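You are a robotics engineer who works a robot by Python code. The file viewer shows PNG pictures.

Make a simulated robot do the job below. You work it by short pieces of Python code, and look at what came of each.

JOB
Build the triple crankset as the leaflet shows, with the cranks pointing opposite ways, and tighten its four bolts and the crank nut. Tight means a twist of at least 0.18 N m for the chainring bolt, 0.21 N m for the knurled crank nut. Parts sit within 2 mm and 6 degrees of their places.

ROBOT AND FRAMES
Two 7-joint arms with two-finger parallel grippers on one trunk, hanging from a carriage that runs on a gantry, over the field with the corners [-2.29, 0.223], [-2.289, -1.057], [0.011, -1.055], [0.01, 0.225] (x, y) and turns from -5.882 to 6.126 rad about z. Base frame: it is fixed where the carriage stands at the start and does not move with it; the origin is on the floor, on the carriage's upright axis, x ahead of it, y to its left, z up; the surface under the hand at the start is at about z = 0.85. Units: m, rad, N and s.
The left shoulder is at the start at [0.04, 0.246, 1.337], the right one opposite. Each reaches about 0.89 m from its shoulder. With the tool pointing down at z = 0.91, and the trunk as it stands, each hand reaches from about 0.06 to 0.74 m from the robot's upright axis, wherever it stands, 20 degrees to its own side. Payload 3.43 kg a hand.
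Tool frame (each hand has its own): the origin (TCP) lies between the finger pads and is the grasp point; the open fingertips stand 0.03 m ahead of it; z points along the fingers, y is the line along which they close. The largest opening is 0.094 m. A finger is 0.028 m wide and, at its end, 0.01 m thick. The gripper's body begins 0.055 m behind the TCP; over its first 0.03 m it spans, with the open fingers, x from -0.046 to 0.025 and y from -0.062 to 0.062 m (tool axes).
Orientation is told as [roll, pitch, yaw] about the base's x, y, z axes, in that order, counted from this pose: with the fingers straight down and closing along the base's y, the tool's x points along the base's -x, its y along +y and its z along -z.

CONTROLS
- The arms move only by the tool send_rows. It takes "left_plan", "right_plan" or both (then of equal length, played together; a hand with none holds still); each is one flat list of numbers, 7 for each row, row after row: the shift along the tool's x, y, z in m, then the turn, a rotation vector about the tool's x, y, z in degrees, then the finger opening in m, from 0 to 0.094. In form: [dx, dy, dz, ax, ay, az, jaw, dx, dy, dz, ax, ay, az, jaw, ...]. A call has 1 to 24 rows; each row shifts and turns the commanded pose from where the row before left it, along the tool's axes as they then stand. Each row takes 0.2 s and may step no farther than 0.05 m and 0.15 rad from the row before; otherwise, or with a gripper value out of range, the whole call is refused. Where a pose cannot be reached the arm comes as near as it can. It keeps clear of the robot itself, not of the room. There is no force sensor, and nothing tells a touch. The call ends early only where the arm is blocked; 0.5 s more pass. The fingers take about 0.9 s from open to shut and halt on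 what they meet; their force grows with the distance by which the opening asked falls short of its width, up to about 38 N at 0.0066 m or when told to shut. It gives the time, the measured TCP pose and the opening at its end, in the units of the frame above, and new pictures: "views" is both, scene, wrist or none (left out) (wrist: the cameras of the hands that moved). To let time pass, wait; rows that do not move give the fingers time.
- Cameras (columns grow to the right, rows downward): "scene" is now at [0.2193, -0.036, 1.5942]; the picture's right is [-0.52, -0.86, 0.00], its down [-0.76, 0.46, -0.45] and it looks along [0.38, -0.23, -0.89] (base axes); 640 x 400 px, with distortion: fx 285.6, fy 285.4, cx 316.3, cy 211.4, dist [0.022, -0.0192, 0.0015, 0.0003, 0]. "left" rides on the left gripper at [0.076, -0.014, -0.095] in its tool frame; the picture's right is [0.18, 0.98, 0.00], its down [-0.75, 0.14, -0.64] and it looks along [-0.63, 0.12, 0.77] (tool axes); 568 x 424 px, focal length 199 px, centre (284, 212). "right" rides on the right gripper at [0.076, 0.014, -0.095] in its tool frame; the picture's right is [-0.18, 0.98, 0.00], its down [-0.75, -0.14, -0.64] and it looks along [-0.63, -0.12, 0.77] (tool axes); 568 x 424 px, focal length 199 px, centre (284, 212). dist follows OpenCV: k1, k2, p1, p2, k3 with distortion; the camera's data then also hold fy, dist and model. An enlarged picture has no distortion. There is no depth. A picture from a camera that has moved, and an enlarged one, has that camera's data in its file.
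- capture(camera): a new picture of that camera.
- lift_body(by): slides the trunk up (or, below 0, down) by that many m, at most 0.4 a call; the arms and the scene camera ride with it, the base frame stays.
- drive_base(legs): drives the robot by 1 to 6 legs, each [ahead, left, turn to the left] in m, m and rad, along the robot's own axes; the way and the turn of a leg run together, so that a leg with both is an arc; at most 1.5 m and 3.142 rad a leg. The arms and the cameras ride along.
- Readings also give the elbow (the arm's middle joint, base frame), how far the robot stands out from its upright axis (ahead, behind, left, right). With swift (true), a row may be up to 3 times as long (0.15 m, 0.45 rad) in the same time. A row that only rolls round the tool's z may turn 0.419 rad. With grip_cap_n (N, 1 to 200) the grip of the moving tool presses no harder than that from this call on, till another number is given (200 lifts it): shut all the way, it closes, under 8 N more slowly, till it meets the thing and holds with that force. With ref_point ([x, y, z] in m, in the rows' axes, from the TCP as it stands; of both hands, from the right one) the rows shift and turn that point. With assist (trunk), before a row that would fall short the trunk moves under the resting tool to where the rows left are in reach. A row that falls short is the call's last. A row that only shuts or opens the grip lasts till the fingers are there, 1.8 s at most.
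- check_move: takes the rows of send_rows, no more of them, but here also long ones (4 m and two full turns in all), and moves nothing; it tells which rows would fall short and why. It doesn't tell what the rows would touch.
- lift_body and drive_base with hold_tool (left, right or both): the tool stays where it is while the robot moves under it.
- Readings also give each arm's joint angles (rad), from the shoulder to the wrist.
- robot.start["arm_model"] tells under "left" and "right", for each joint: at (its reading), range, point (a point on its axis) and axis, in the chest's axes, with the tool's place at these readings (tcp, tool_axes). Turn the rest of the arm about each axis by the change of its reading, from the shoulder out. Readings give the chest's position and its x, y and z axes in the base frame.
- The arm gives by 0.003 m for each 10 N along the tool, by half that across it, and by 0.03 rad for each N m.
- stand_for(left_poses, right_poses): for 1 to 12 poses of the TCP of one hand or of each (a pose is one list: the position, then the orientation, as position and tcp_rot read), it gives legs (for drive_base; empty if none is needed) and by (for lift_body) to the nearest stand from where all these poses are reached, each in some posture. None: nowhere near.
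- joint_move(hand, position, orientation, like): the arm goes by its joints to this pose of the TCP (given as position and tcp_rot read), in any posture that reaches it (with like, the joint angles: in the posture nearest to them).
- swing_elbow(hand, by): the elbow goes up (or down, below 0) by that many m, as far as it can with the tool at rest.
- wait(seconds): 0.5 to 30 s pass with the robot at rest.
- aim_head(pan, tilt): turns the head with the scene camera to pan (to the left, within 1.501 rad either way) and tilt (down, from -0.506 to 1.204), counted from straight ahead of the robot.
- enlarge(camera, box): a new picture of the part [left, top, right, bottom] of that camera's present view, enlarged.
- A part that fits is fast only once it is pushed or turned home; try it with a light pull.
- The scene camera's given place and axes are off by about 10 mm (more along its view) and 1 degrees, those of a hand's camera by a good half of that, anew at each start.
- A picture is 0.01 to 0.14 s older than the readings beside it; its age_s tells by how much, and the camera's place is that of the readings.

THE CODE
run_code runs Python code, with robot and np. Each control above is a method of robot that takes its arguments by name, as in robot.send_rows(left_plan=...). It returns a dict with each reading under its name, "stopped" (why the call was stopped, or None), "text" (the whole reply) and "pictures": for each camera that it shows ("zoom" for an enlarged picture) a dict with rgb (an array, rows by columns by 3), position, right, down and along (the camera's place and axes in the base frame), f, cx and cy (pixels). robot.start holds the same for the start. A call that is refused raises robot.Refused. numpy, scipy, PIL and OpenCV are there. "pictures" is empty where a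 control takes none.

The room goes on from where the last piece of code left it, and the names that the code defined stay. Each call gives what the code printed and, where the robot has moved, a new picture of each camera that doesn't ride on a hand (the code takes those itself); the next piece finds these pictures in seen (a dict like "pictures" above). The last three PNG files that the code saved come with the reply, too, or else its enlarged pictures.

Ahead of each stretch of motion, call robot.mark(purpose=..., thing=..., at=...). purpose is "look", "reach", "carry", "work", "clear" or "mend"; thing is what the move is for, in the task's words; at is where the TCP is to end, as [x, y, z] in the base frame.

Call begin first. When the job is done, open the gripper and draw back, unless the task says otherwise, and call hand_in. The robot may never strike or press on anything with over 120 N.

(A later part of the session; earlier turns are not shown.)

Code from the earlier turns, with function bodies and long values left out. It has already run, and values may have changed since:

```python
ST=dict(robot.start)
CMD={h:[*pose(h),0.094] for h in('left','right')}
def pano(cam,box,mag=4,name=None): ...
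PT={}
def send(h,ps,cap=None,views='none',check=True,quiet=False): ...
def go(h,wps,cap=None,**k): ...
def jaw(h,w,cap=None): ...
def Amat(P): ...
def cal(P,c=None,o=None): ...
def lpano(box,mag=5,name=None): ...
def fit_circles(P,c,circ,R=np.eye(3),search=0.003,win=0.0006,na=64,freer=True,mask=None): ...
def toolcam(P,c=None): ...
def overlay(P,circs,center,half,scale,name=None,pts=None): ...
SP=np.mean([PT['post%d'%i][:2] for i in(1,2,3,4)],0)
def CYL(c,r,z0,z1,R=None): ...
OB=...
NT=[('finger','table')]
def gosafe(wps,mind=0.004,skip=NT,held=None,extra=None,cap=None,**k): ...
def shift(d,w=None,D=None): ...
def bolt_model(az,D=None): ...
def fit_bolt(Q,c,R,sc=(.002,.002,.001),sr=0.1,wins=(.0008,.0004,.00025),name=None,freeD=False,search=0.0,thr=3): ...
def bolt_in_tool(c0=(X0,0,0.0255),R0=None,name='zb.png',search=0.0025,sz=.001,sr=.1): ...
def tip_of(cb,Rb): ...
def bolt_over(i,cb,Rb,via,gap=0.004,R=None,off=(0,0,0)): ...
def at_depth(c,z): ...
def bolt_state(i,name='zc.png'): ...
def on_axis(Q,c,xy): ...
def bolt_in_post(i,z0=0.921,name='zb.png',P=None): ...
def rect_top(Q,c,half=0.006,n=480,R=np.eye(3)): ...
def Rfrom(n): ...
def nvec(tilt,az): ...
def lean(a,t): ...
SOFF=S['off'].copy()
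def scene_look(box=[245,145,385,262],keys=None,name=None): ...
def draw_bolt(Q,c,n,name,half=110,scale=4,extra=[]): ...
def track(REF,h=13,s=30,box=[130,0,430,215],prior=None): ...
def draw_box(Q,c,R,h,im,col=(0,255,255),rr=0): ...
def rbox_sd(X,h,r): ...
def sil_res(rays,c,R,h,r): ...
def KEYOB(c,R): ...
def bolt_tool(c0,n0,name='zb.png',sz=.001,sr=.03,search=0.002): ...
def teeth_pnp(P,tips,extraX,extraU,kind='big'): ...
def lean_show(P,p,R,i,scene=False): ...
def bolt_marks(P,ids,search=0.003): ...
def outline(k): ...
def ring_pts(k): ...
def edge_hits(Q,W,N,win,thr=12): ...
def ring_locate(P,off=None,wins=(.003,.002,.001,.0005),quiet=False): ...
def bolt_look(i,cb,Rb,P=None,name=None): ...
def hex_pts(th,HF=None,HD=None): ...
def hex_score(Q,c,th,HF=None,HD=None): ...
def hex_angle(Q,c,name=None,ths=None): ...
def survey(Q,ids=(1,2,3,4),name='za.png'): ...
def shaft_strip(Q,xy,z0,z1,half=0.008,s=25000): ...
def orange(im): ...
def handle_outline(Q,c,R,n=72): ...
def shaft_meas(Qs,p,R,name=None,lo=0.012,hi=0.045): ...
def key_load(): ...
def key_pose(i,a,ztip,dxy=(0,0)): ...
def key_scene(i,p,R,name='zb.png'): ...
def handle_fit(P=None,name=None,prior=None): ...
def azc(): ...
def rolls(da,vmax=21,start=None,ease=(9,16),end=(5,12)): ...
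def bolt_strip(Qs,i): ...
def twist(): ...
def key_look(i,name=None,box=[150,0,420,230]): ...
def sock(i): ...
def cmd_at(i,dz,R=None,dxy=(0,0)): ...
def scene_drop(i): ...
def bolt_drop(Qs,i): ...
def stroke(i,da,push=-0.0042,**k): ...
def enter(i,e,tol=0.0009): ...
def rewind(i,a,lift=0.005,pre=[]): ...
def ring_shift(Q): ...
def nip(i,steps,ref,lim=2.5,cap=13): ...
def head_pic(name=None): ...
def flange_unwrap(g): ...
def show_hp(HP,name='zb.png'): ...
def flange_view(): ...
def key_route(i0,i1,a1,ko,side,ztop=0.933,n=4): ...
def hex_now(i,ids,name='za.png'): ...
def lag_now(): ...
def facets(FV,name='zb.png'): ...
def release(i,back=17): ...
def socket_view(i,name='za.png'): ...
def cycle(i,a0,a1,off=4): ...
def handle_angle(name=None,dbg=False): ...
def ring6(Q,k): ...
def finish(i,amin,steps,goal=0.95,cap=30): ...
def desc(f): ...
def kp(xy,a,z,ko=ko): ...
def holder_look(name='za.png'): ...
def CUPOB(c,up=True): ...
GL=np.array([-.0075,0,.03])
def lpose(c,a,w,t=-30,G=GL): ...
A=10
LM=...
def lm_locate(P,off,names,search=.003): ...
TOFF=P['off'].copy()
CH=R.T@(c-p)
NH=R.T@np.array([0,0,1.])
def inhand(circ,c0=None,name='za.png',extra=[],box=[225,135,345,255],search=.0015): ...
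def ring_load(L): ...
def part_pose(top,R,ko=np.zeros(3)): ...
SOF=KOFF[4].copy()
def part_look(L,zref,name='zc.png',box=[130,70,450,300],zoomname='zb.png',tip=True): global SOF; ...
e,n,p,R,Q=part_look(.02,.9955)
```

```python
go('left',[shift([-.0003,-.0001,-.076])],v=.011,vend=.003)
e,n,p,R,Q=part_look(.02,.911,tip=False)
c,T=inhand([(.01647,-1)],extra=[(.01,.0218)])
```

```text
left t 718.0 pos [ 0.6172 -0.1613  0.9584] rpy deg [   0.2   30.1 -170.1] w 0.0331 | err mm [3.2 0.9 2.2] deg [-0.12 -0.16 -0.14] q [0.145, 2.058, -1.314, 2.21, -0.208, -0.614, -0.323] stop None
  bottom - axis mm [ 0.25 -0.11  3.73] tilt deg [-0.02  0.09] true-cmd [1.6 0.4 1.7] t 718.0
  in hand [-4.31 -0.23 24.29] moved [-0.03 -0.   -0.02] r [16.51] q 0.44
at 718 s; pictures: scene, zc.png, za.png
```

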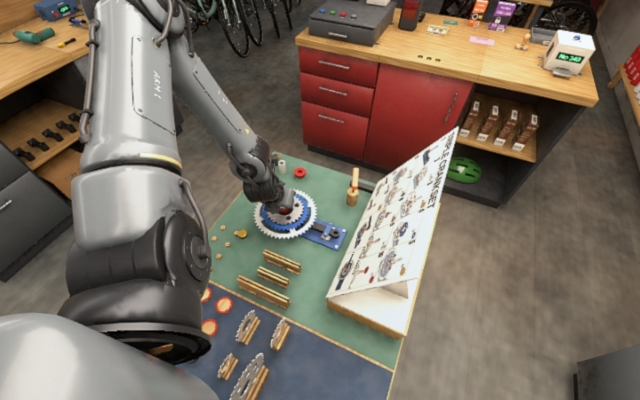

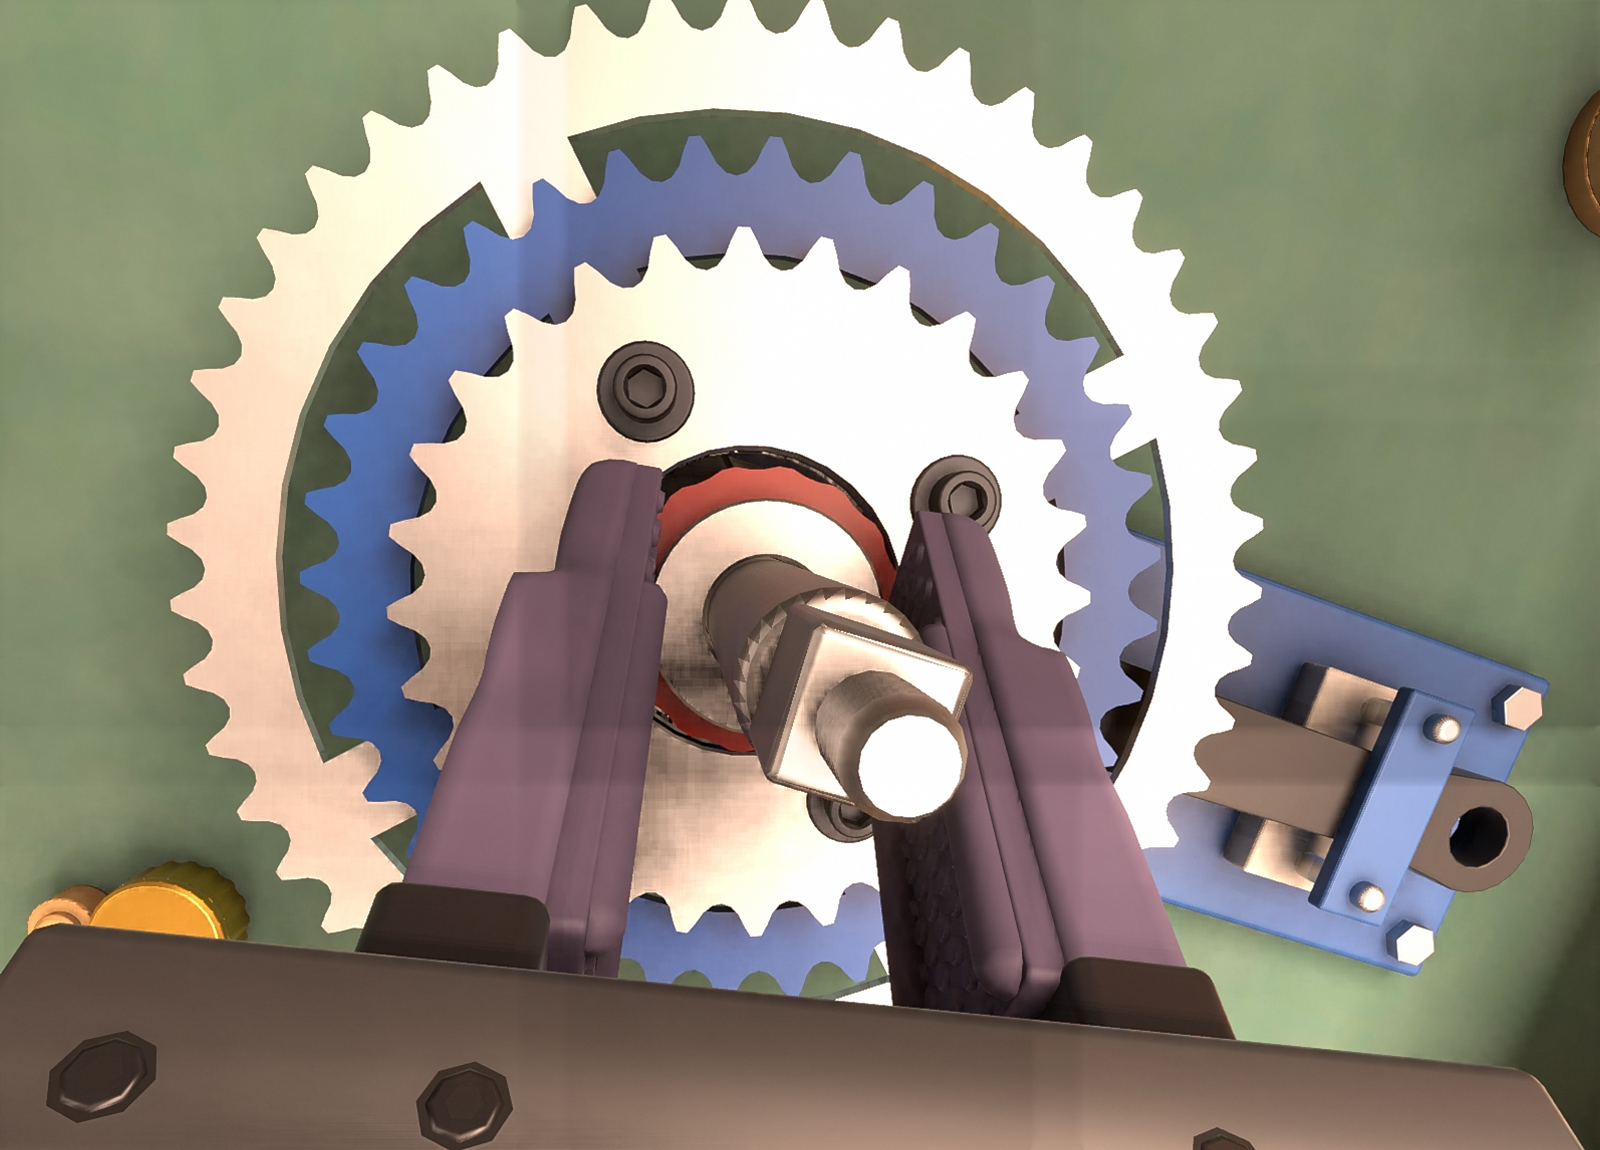

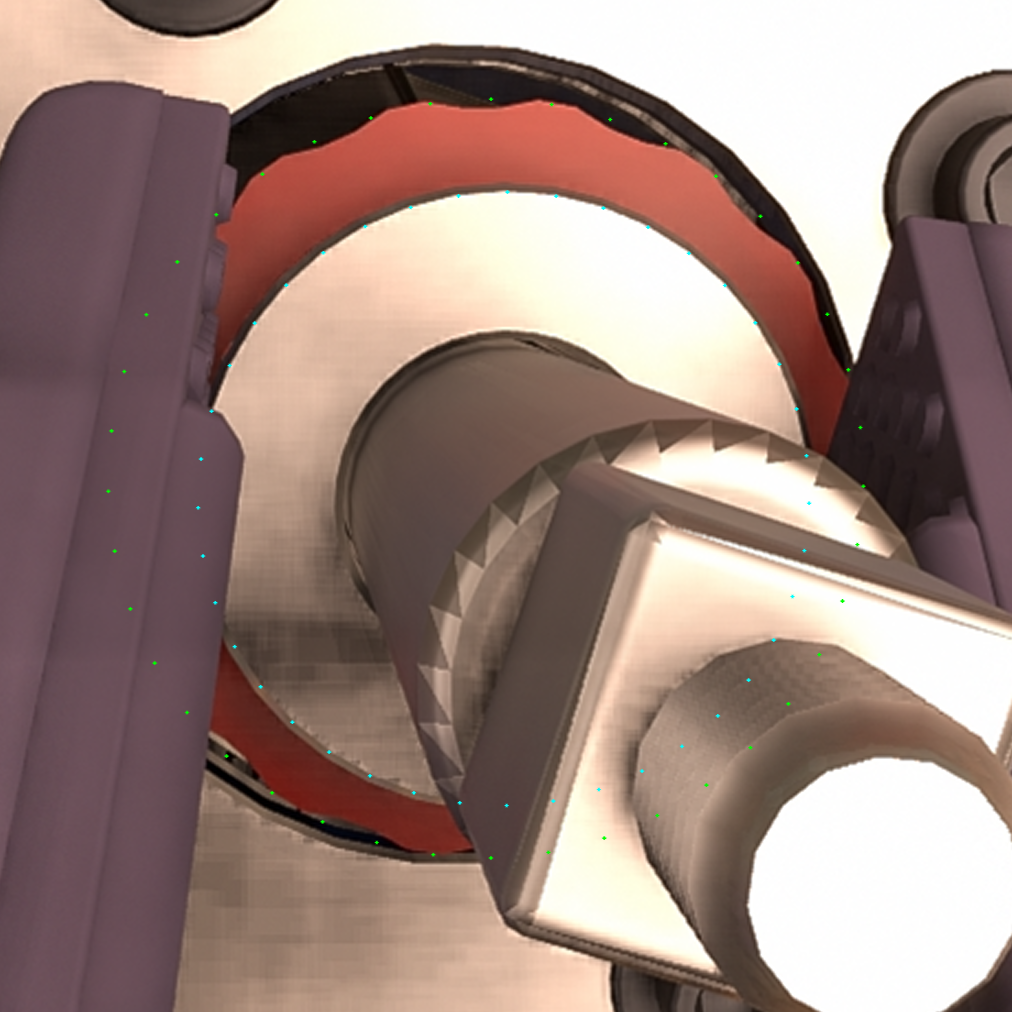

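```python
send('left',[shift([0,0,-z]) for z in(.0028,.0048,.0062)],quiet=True,check=False)
e,n,p,R,Q=part_look(.02,.911,tip=False)
c,T=inhand([(.01647,-1)],extra=[(.01,.0218)]);print(PT['sleeve'])
```

```text
bottom - axis mm [0.28 0.24 0.33] tilt deg [-0.12 -0.  ] true-cmd [1.5 0.7 4.5] t 718.7
  in hand [-4.26 -0.23 24.32] moved [ 0.02 -0.01  0.01] r [16.46] q 0.50
[ 0.812 -0.042  0.895]
at 719 s; pictures: scene, zc.png, za.png
```

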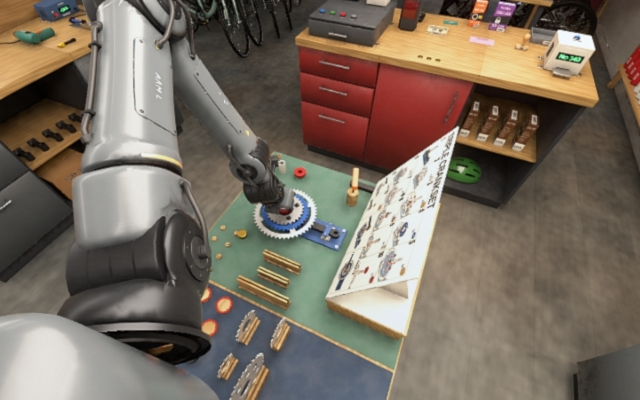

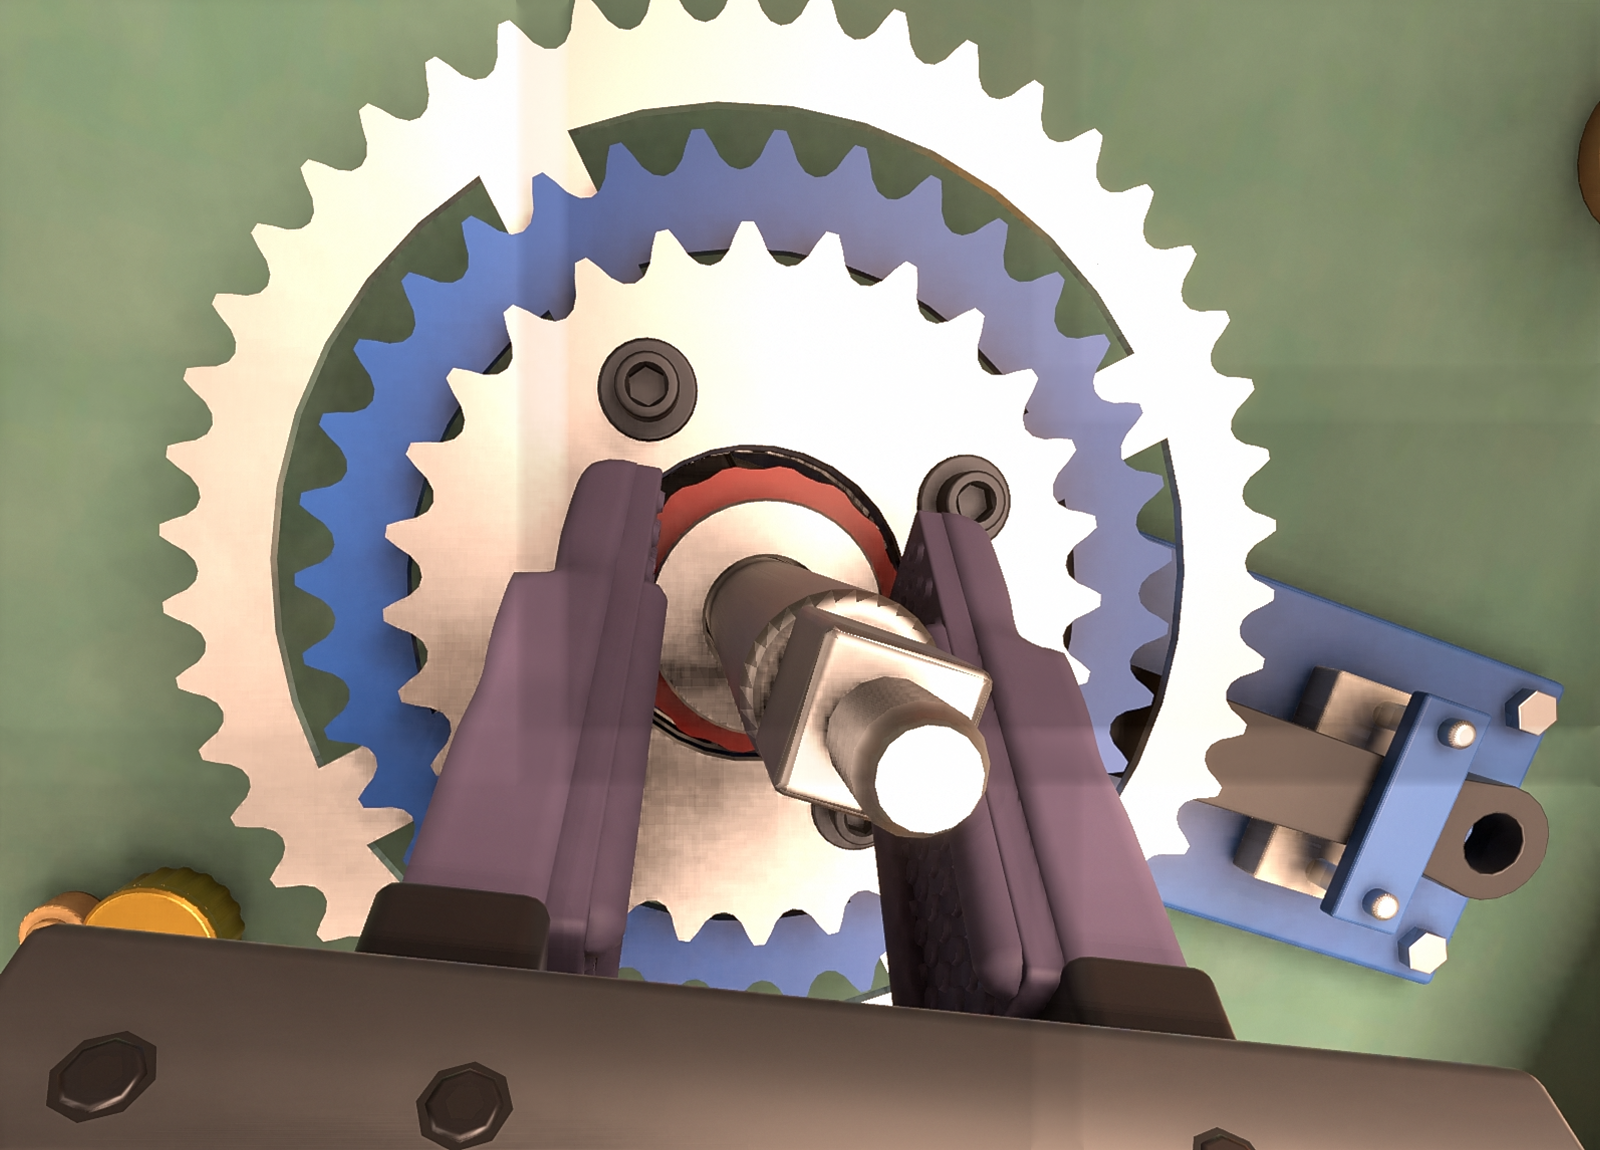

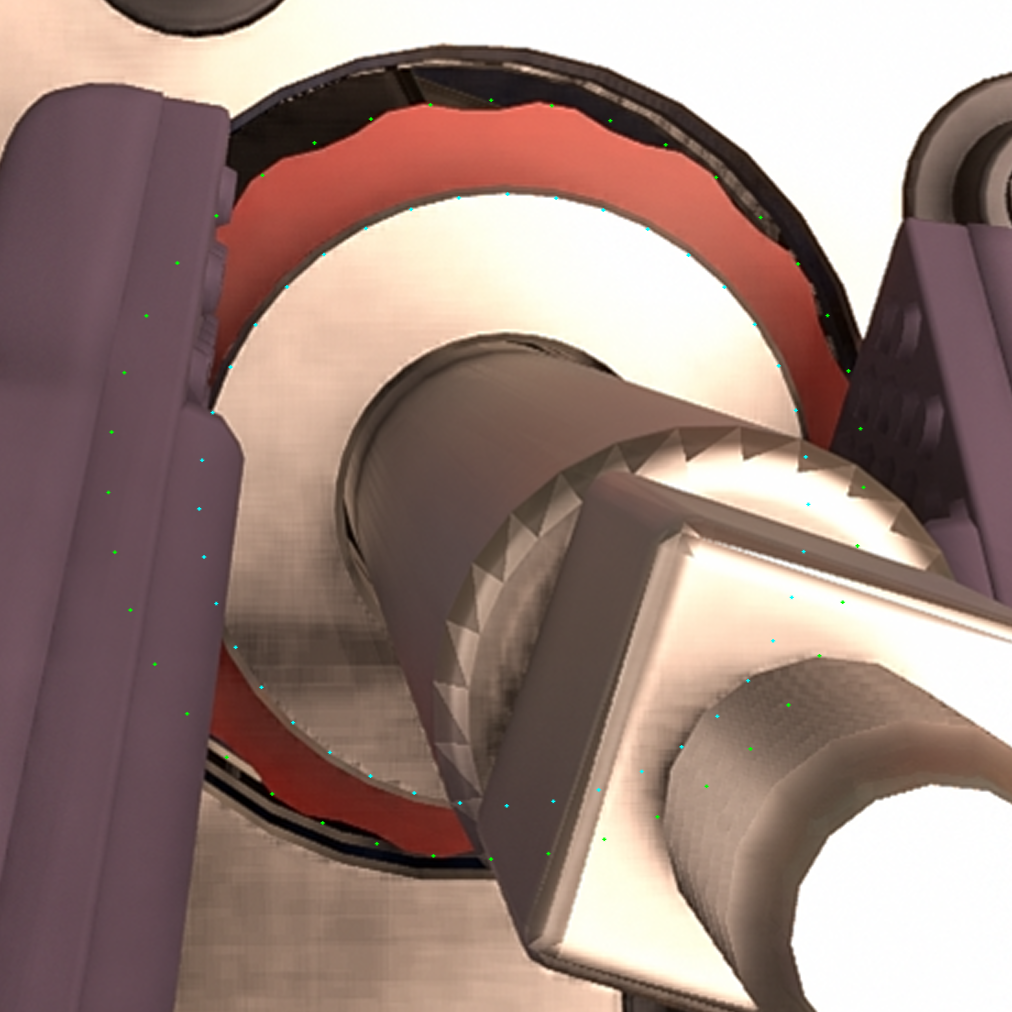

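```python
S=pano('scene',[245,150,365,245],6);Qs=ring_locate(S,off=SOFF,wins=(.002,.001,.0007))
c,rs,rms,q=fit_circles(Qs,PT['sleeve'],[(.0126,-1),(.009,1)],search=.004);print(c,rs,q)
if q>.4: PT['sleeve']=c.copy()
OB['sleeve']=CYL(PT['sleeve'],.013,.851,.8955);OB['cupAseat']=CUPOB(np.r_[SP,.9313]);LM.pop('cupA')
b=tuple(CMD['left']);robot.mark(purpose='clear',thing='bearing cup',at=[float(v) for v in b[0]+[0,0,.11]])
send('left',[(b[0]+[0,0,.002],b[1],.046)],quiet=True,check=False)
g=np.r_[PT['sleeve'][:2],.878]
w=[(b[0]+[-.002,0,.06],b[1],.046),(b[0]+[-.002,0,.128],b[1],.046),lpose([.70,-.11,1.055],A,.044),lpose([.79,-.055,.99],A,.042),lpose(g+[-.001,0,.06],A,.042),lpose(g+[-.001,0,.028],A,.042)]
robot.mark(purpose='reach',thing='sleeve',at=[float(v) for v in lpose(g,A,0)[0]])
gosafe(w,blend=.02,mind=.0015)
P=lpano([100,90,460,280],5,'zc.png');P['off']=TOFF.copy();Q=cal(P)
c,rs,rms,q=fit_circles(Q,PT['sleeve'],[(.0126,-1),(.009,1)],search=.004);print(c,rs,q)
overlay(Q,[(c,rs[0],(0,255,255)),(c,rs[1],(0,255,255)),(c-[0,0,.044],.0087,(0,255,0))],c,160,3,'za.png');print([PT['t%d'%j] for j in(1,2,3,4)])
```

```text
scene off [ 0.8  1.5 -2.2  0.8 -1.1  0.3] edges 391
[ 0.8104 -0.0424  0.895 ] [0.013  0.0086] 0.8671875
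  clearance mm: finger/cupAseat 5.7@0, finger/sleeve 11.4@25, body/thread 12.3@0, finger/b2 12.4@0
left t 722.7 pos [ 0.8056 -0.0428  0.937 ] rpy deg [   0.2   30.  -170.2] w 0.0422 | err mm [4.5 1.1 1.3] deg [-0.15  0.01 -0.25] q [0.145, 1.848, -1.339, 1.426, -0.141, -0.049, -0.487] stop None
[ 0.8097 -0.0429  0.895 ] [0.0129 0.0087] 0.84375
[array([0.8683, 0.0046, 0.8648]), array([0.8263, 0.0046, 0.8648]), array([0.7843, 0.0046, 0.8648]), array([0.7423, 0.0046, 0.8648])]
at 723 s; pictures: scene, zc.png, za.png
```

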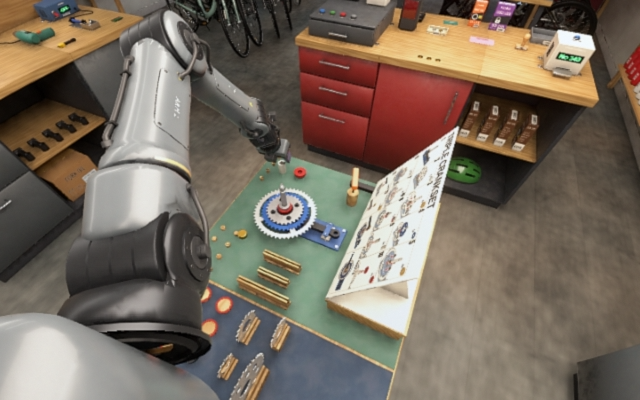

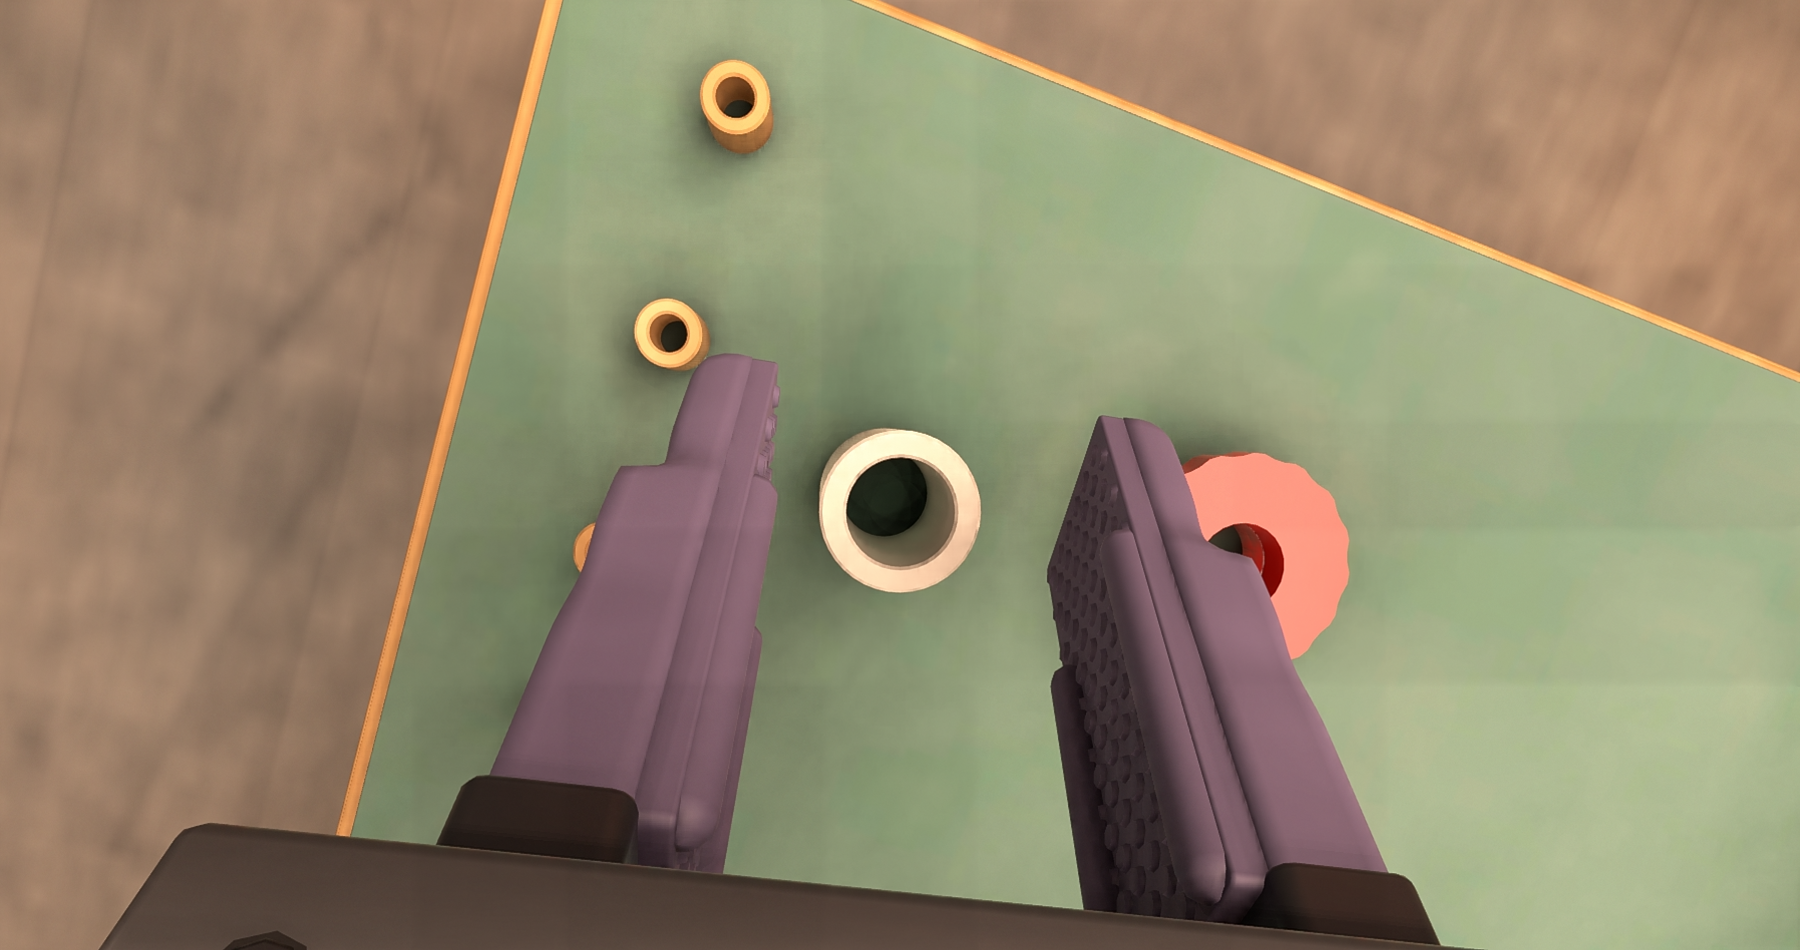

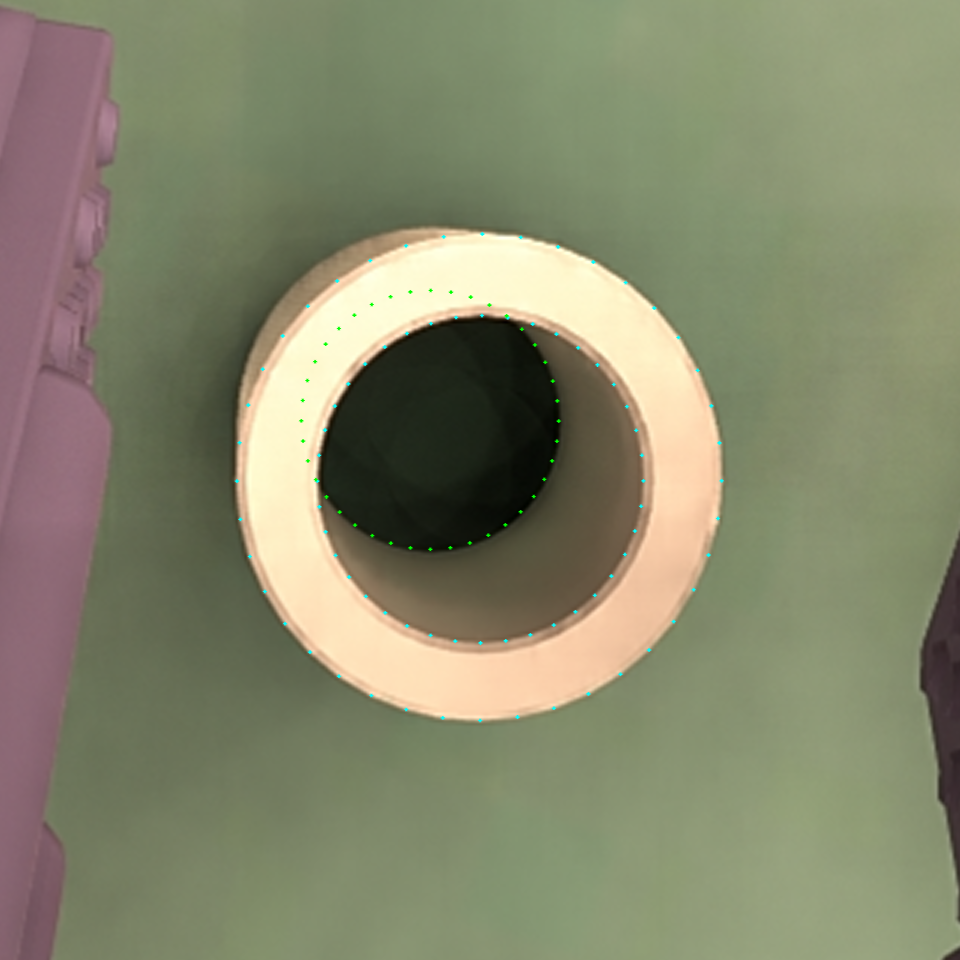

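```python
def tcp_of(P):
    Q=cal(P);T=toolcam(P);R=Amat(Q)@Amat(T).T;return Q['position']-R@T['position'],R
p,R=tcp_of(P);e=p+R@GL-np.r_[c[:2],.878];print(e*1000)
b=tuple(CMD['left']);go('left',[(b[0]-e*[1,1,.4],b[1],.04),(b[0]-e,b[1],.036)],v=.013,vend=.003,blend=.005)
SLV=[(.0129,-1),(.0087,1)]
P=lpano([100,90,460,280],5);P['off']=TOFF.copy();Q=cal(P);p,R=tcp_of(P);c,rs,rms,q=fit_circles(Q,c,SLV,search=.003);e=p+R@GL-np.r_[c[:2],.878];print('tool frame',R.T@e*1000,rs,q)
if abs((R.T@e)[1])>.0009: send('left',[shift(-R[:,1]*(R.T@e)[1]*.8)],quiet=True,check=False)
jaw('left',0,cap=20)
P=lpano([100,90,460,280],5,'zc.png');P['off']=TOFF.copy();Q=cal(P);p,R=tcp_of(P);c,rs,rms,q=fit_circles(Q,c,SLV,search=.002);print(c,rs,q)
CH=R.T@(c-p);NH=R.T@np.array([0,0,1.]);print(CH,NH)
c,T=inhand(SLV,extra=[(.044,.0087)])
```

```text
[ 0.965  -1.0159 27.9681]
left t 724.3 pos [ 0.8026 -0.0422  0.909 ] rpy deg [   0.2   29.9 -170.2] w 0.0362 | err mm [2.5 0.7 1.2] deg [-0.16  0.06 -0.25] q [0.136, 1.78, -1.347, 1.372, -0.12, -0.063, -0.494] stop None
tool frame [ 0.3502 -0.2305 -1.5205] [0.0128 0.0089] 0.6171875
left t 725.4 pos [ 0.802  -0.0436  0.9095] rpy deg [   0.2   29.9 -170.2] w 0.0246 | err mm [ 1.9 -0.7  1.7] deg [-0.16  0.06 -0.25] q [0.136, 1.784, -1.347, 1.374, -0.122, -0.061, -0.494] stop None
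[ 0.8099 -0.0429  0.895 ] [0.0128 0.009 ] 0.515625
[0.0003 0.0001 0.0175] [ 0.4996  0.0054 -0.8662]
  in hand [ 0.24  0.09 17.48] moved [-0.05  0.02 -0.03] r [12.85  8.99] q 0.52
at 725 s; pictures: scene, zc.png, za.png
```

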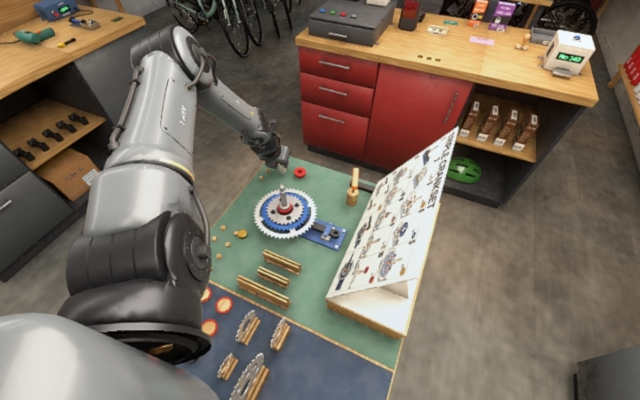

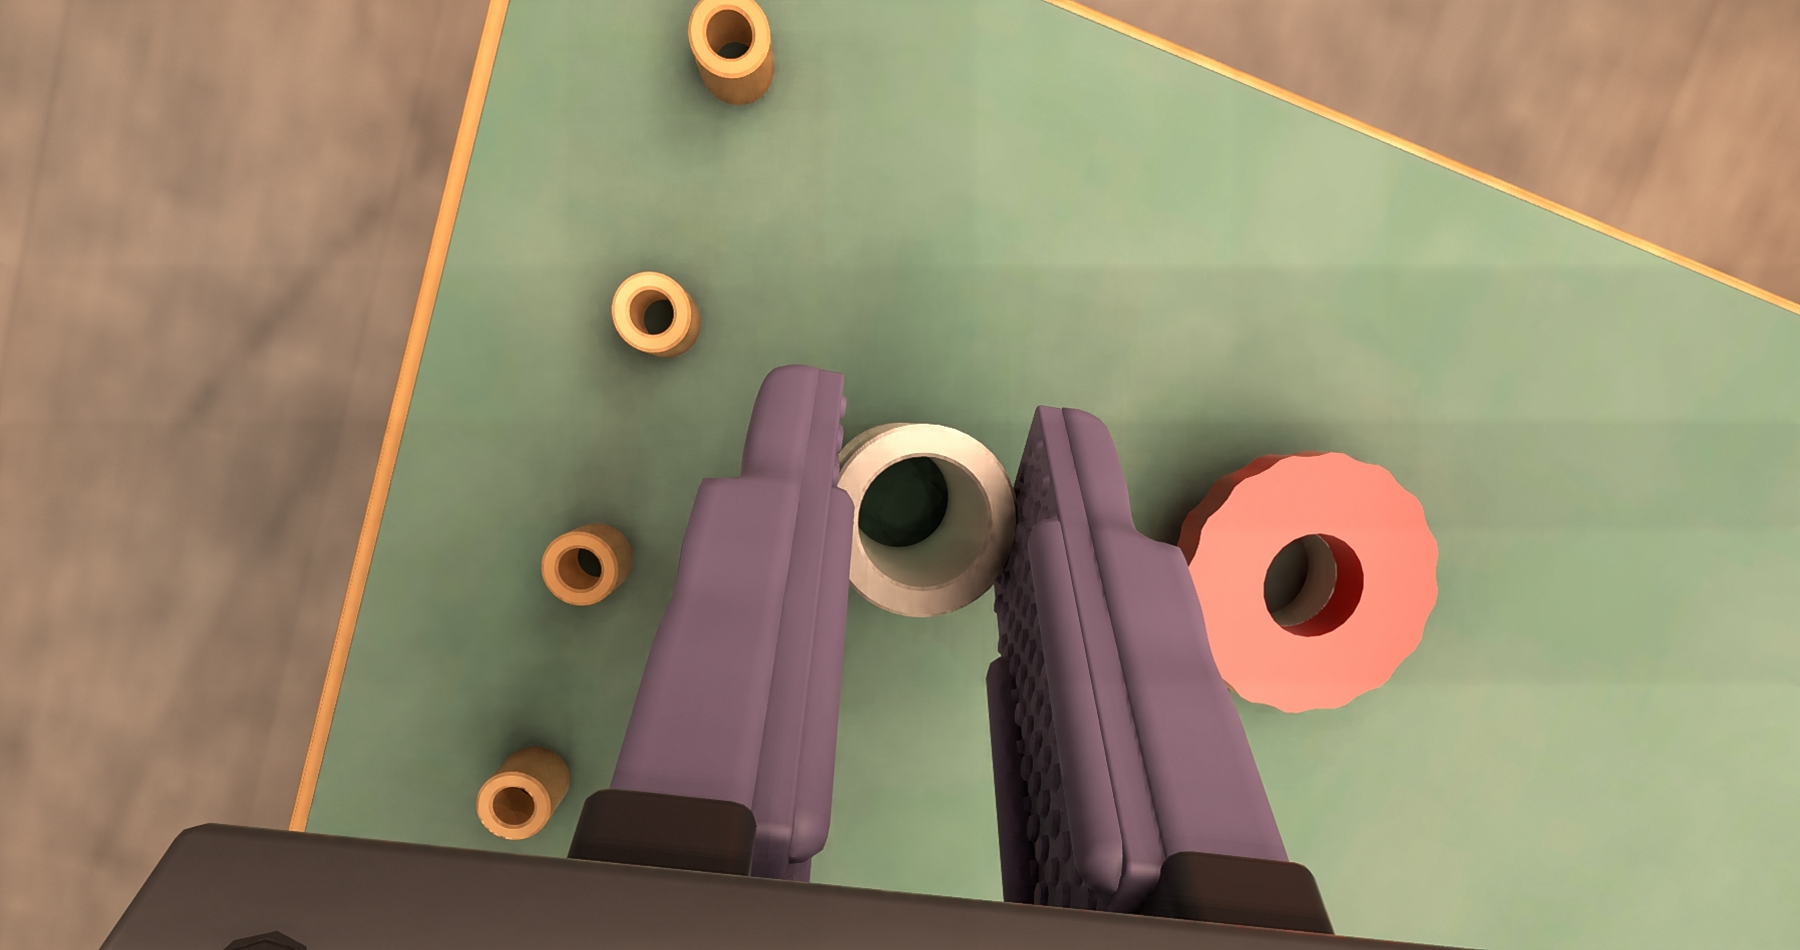

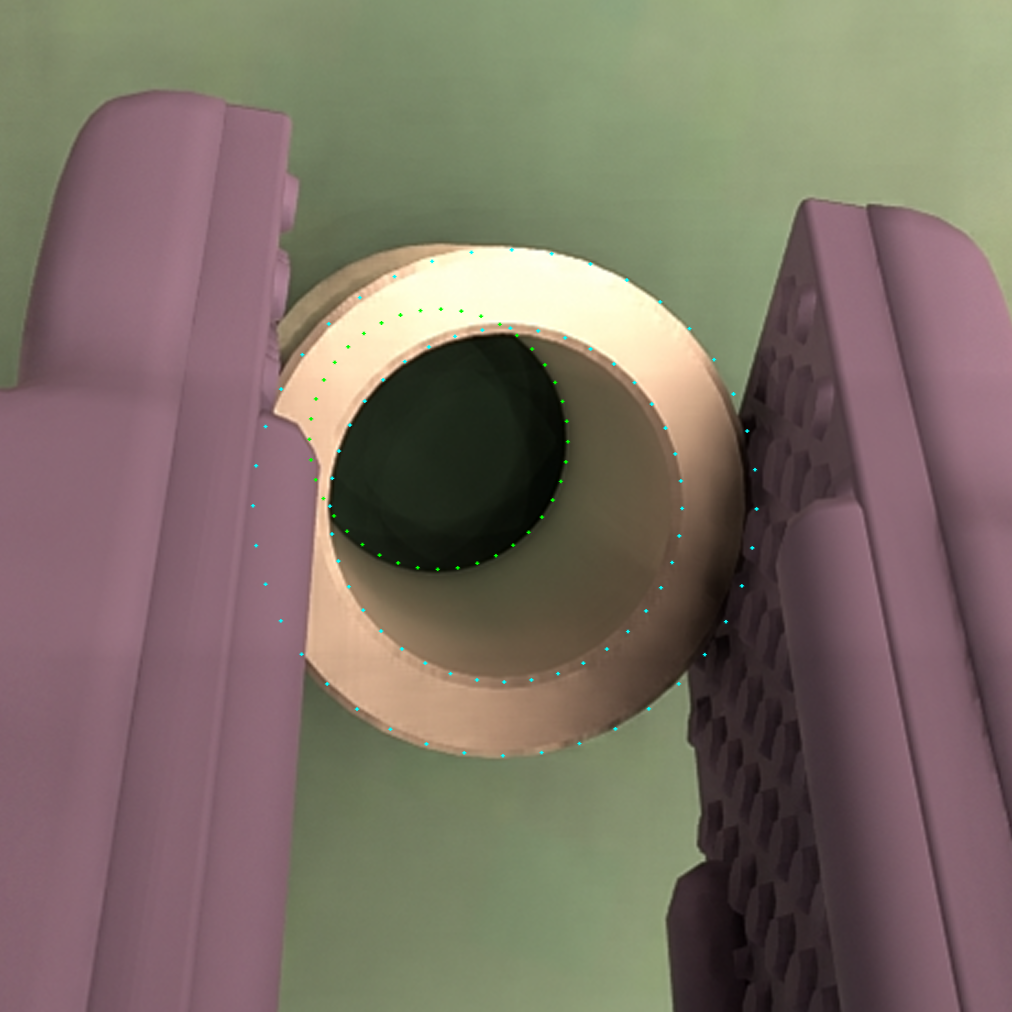

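```python
OB.pop('sleeve');b=tuple(CMD['left']);top=b[0]+b[1]@CH;Rc=b[1];ko=np.array([-.001,-.0004,-.001])
w=[part_pose(top+[0,0,.04],Rc),part_pose([.76,-.075,1.045],Rc),part_pose([.675,-.13,1.09],Rc),part_pose(np.r_[SP,1.086],Rc,ko),part_pose(np.r_[SP,1.070],Rc,ko)]
robot.mark(purpose='carry',thing='sleeve',at=[float(v) for v in part_pose(np.r_[SP,.9753],Rc)[0]])
LOAD=ring_load([(.044,.013),(.044,.009),(.02,.013)])
gosafe(w,held=.0246,extra=LOAD,skip=NT+[('load','table')],blend=.02,vend=.004)
c,T=inhand(SLV,extra=[(.044,.0087)])
e,n,p,R,Q=part_look(.044,1.0095)
```

```text
clearance mm: load/thread 5.3@23, load/spindle 15.0@23, finger/cupB 26.7@0, finger/t3 28.3@0
left t 728.2 pos [ 0.617  -0.1602  1.0866] rpy deg [   0.2   29.9 -170.2] w 0.0248 | err mm [3.2 1.8 2.6] deg [-0.16  0.06 -0.25] q [0.353, 2.428, -1.23, 2.382, -0.443, -0.356, -0.243] stop None
  in hand [ 0.39 -0.07 17.57] moved [ 0.1  -0.14  0.06] r [12.8   8.98] q 0.55
  spindle top off [ 0.25 -0.67] r 3.25 q 0.69
  bottom - axis mm [ 1.57 -0.02 16.5 ] tilt deg [ 0.04 -0.17] true-cmd [ 2.9 -0.3  1. ] t 728.2
at 728 s; pictures: scene, za.png, zc.png, zb.png
```

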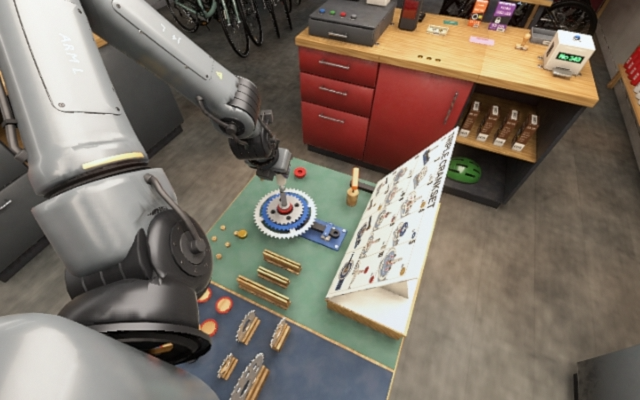

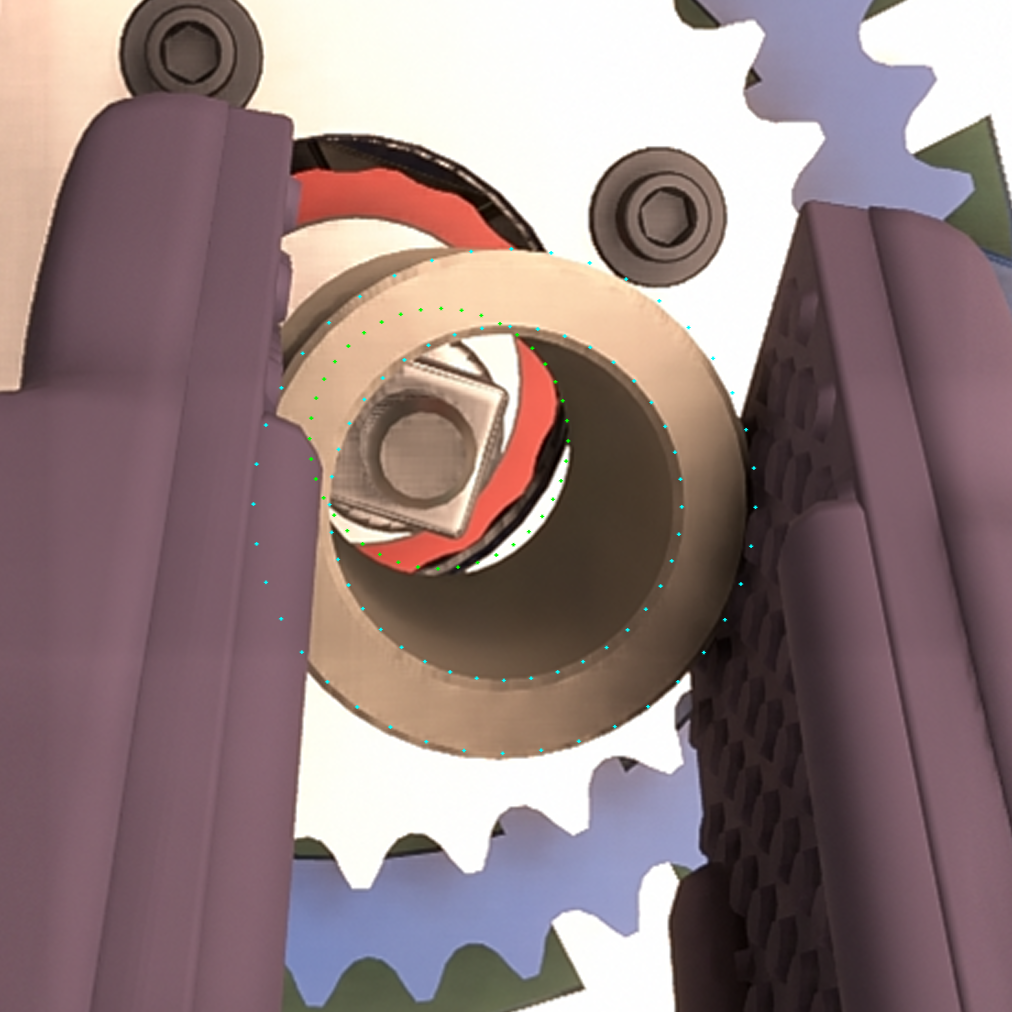

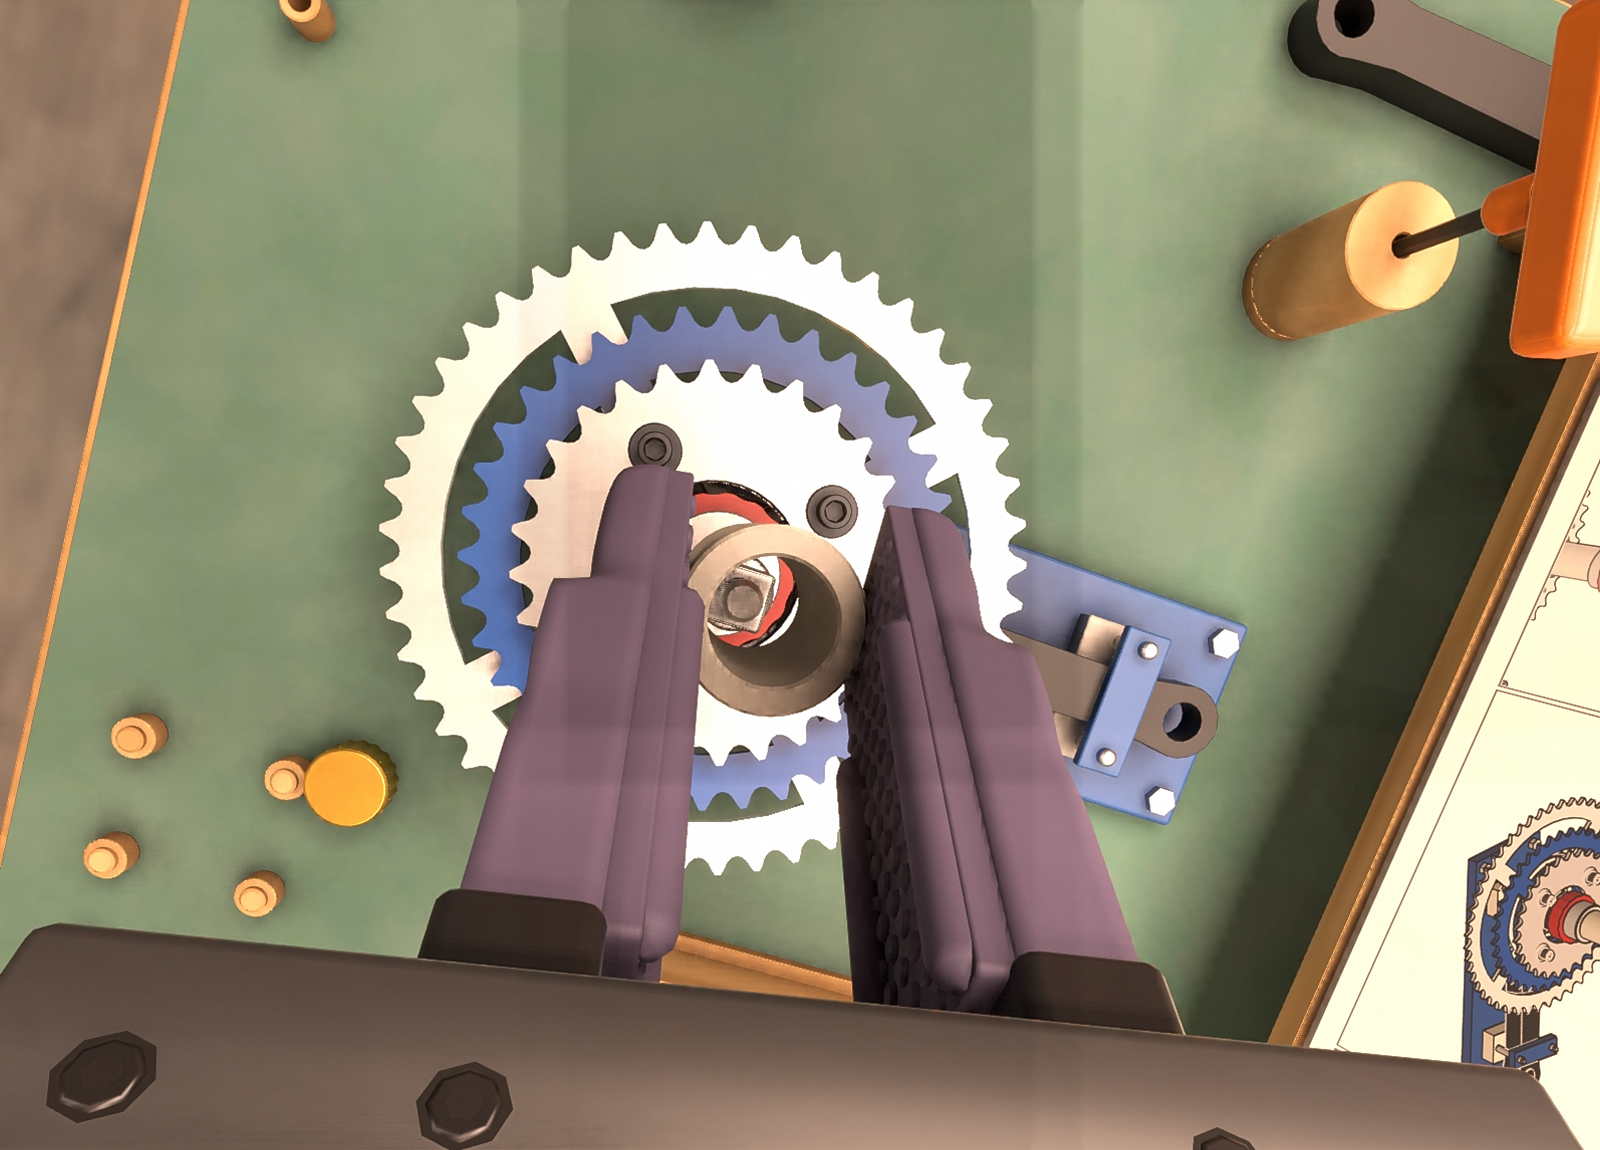

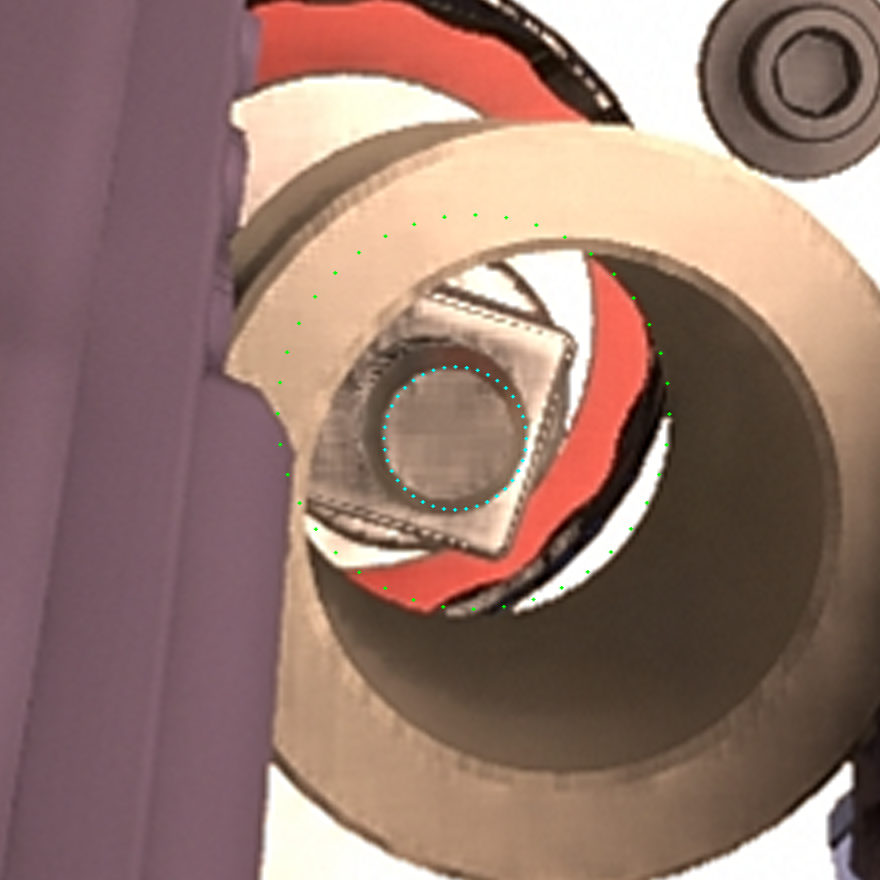

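```python
import inspect
robot.mark(purpose='carry',thing='sleeve',at=[0.6127,-0.162,0.993])
go('left',[shift([-0.0011,0,-0.0143])],v=.012,vend=.003)
e,n,p,R,Q=part_look(.044,1.0095,tip=False)
```

```text
left t 729.5 pos [ 0.616  -0.1618  1.0714] rpy deg [   0.2   29.9 -170.2] w 0.0248 | err mm [3.3 0.2 1.7] deg [-0.16  0.06 -0.25] q [0.347, 2.386, -1.257, 2.375, -0.424, -0.396, -0.255] stop None
  bottom - axis mm [-0.07 -0.29  2.19] tilt deg [ 0.02 -0.12] true-cmd [2.  0.1 1. ] t 729.5
at 729 s; pictures: scene, zc.png
```

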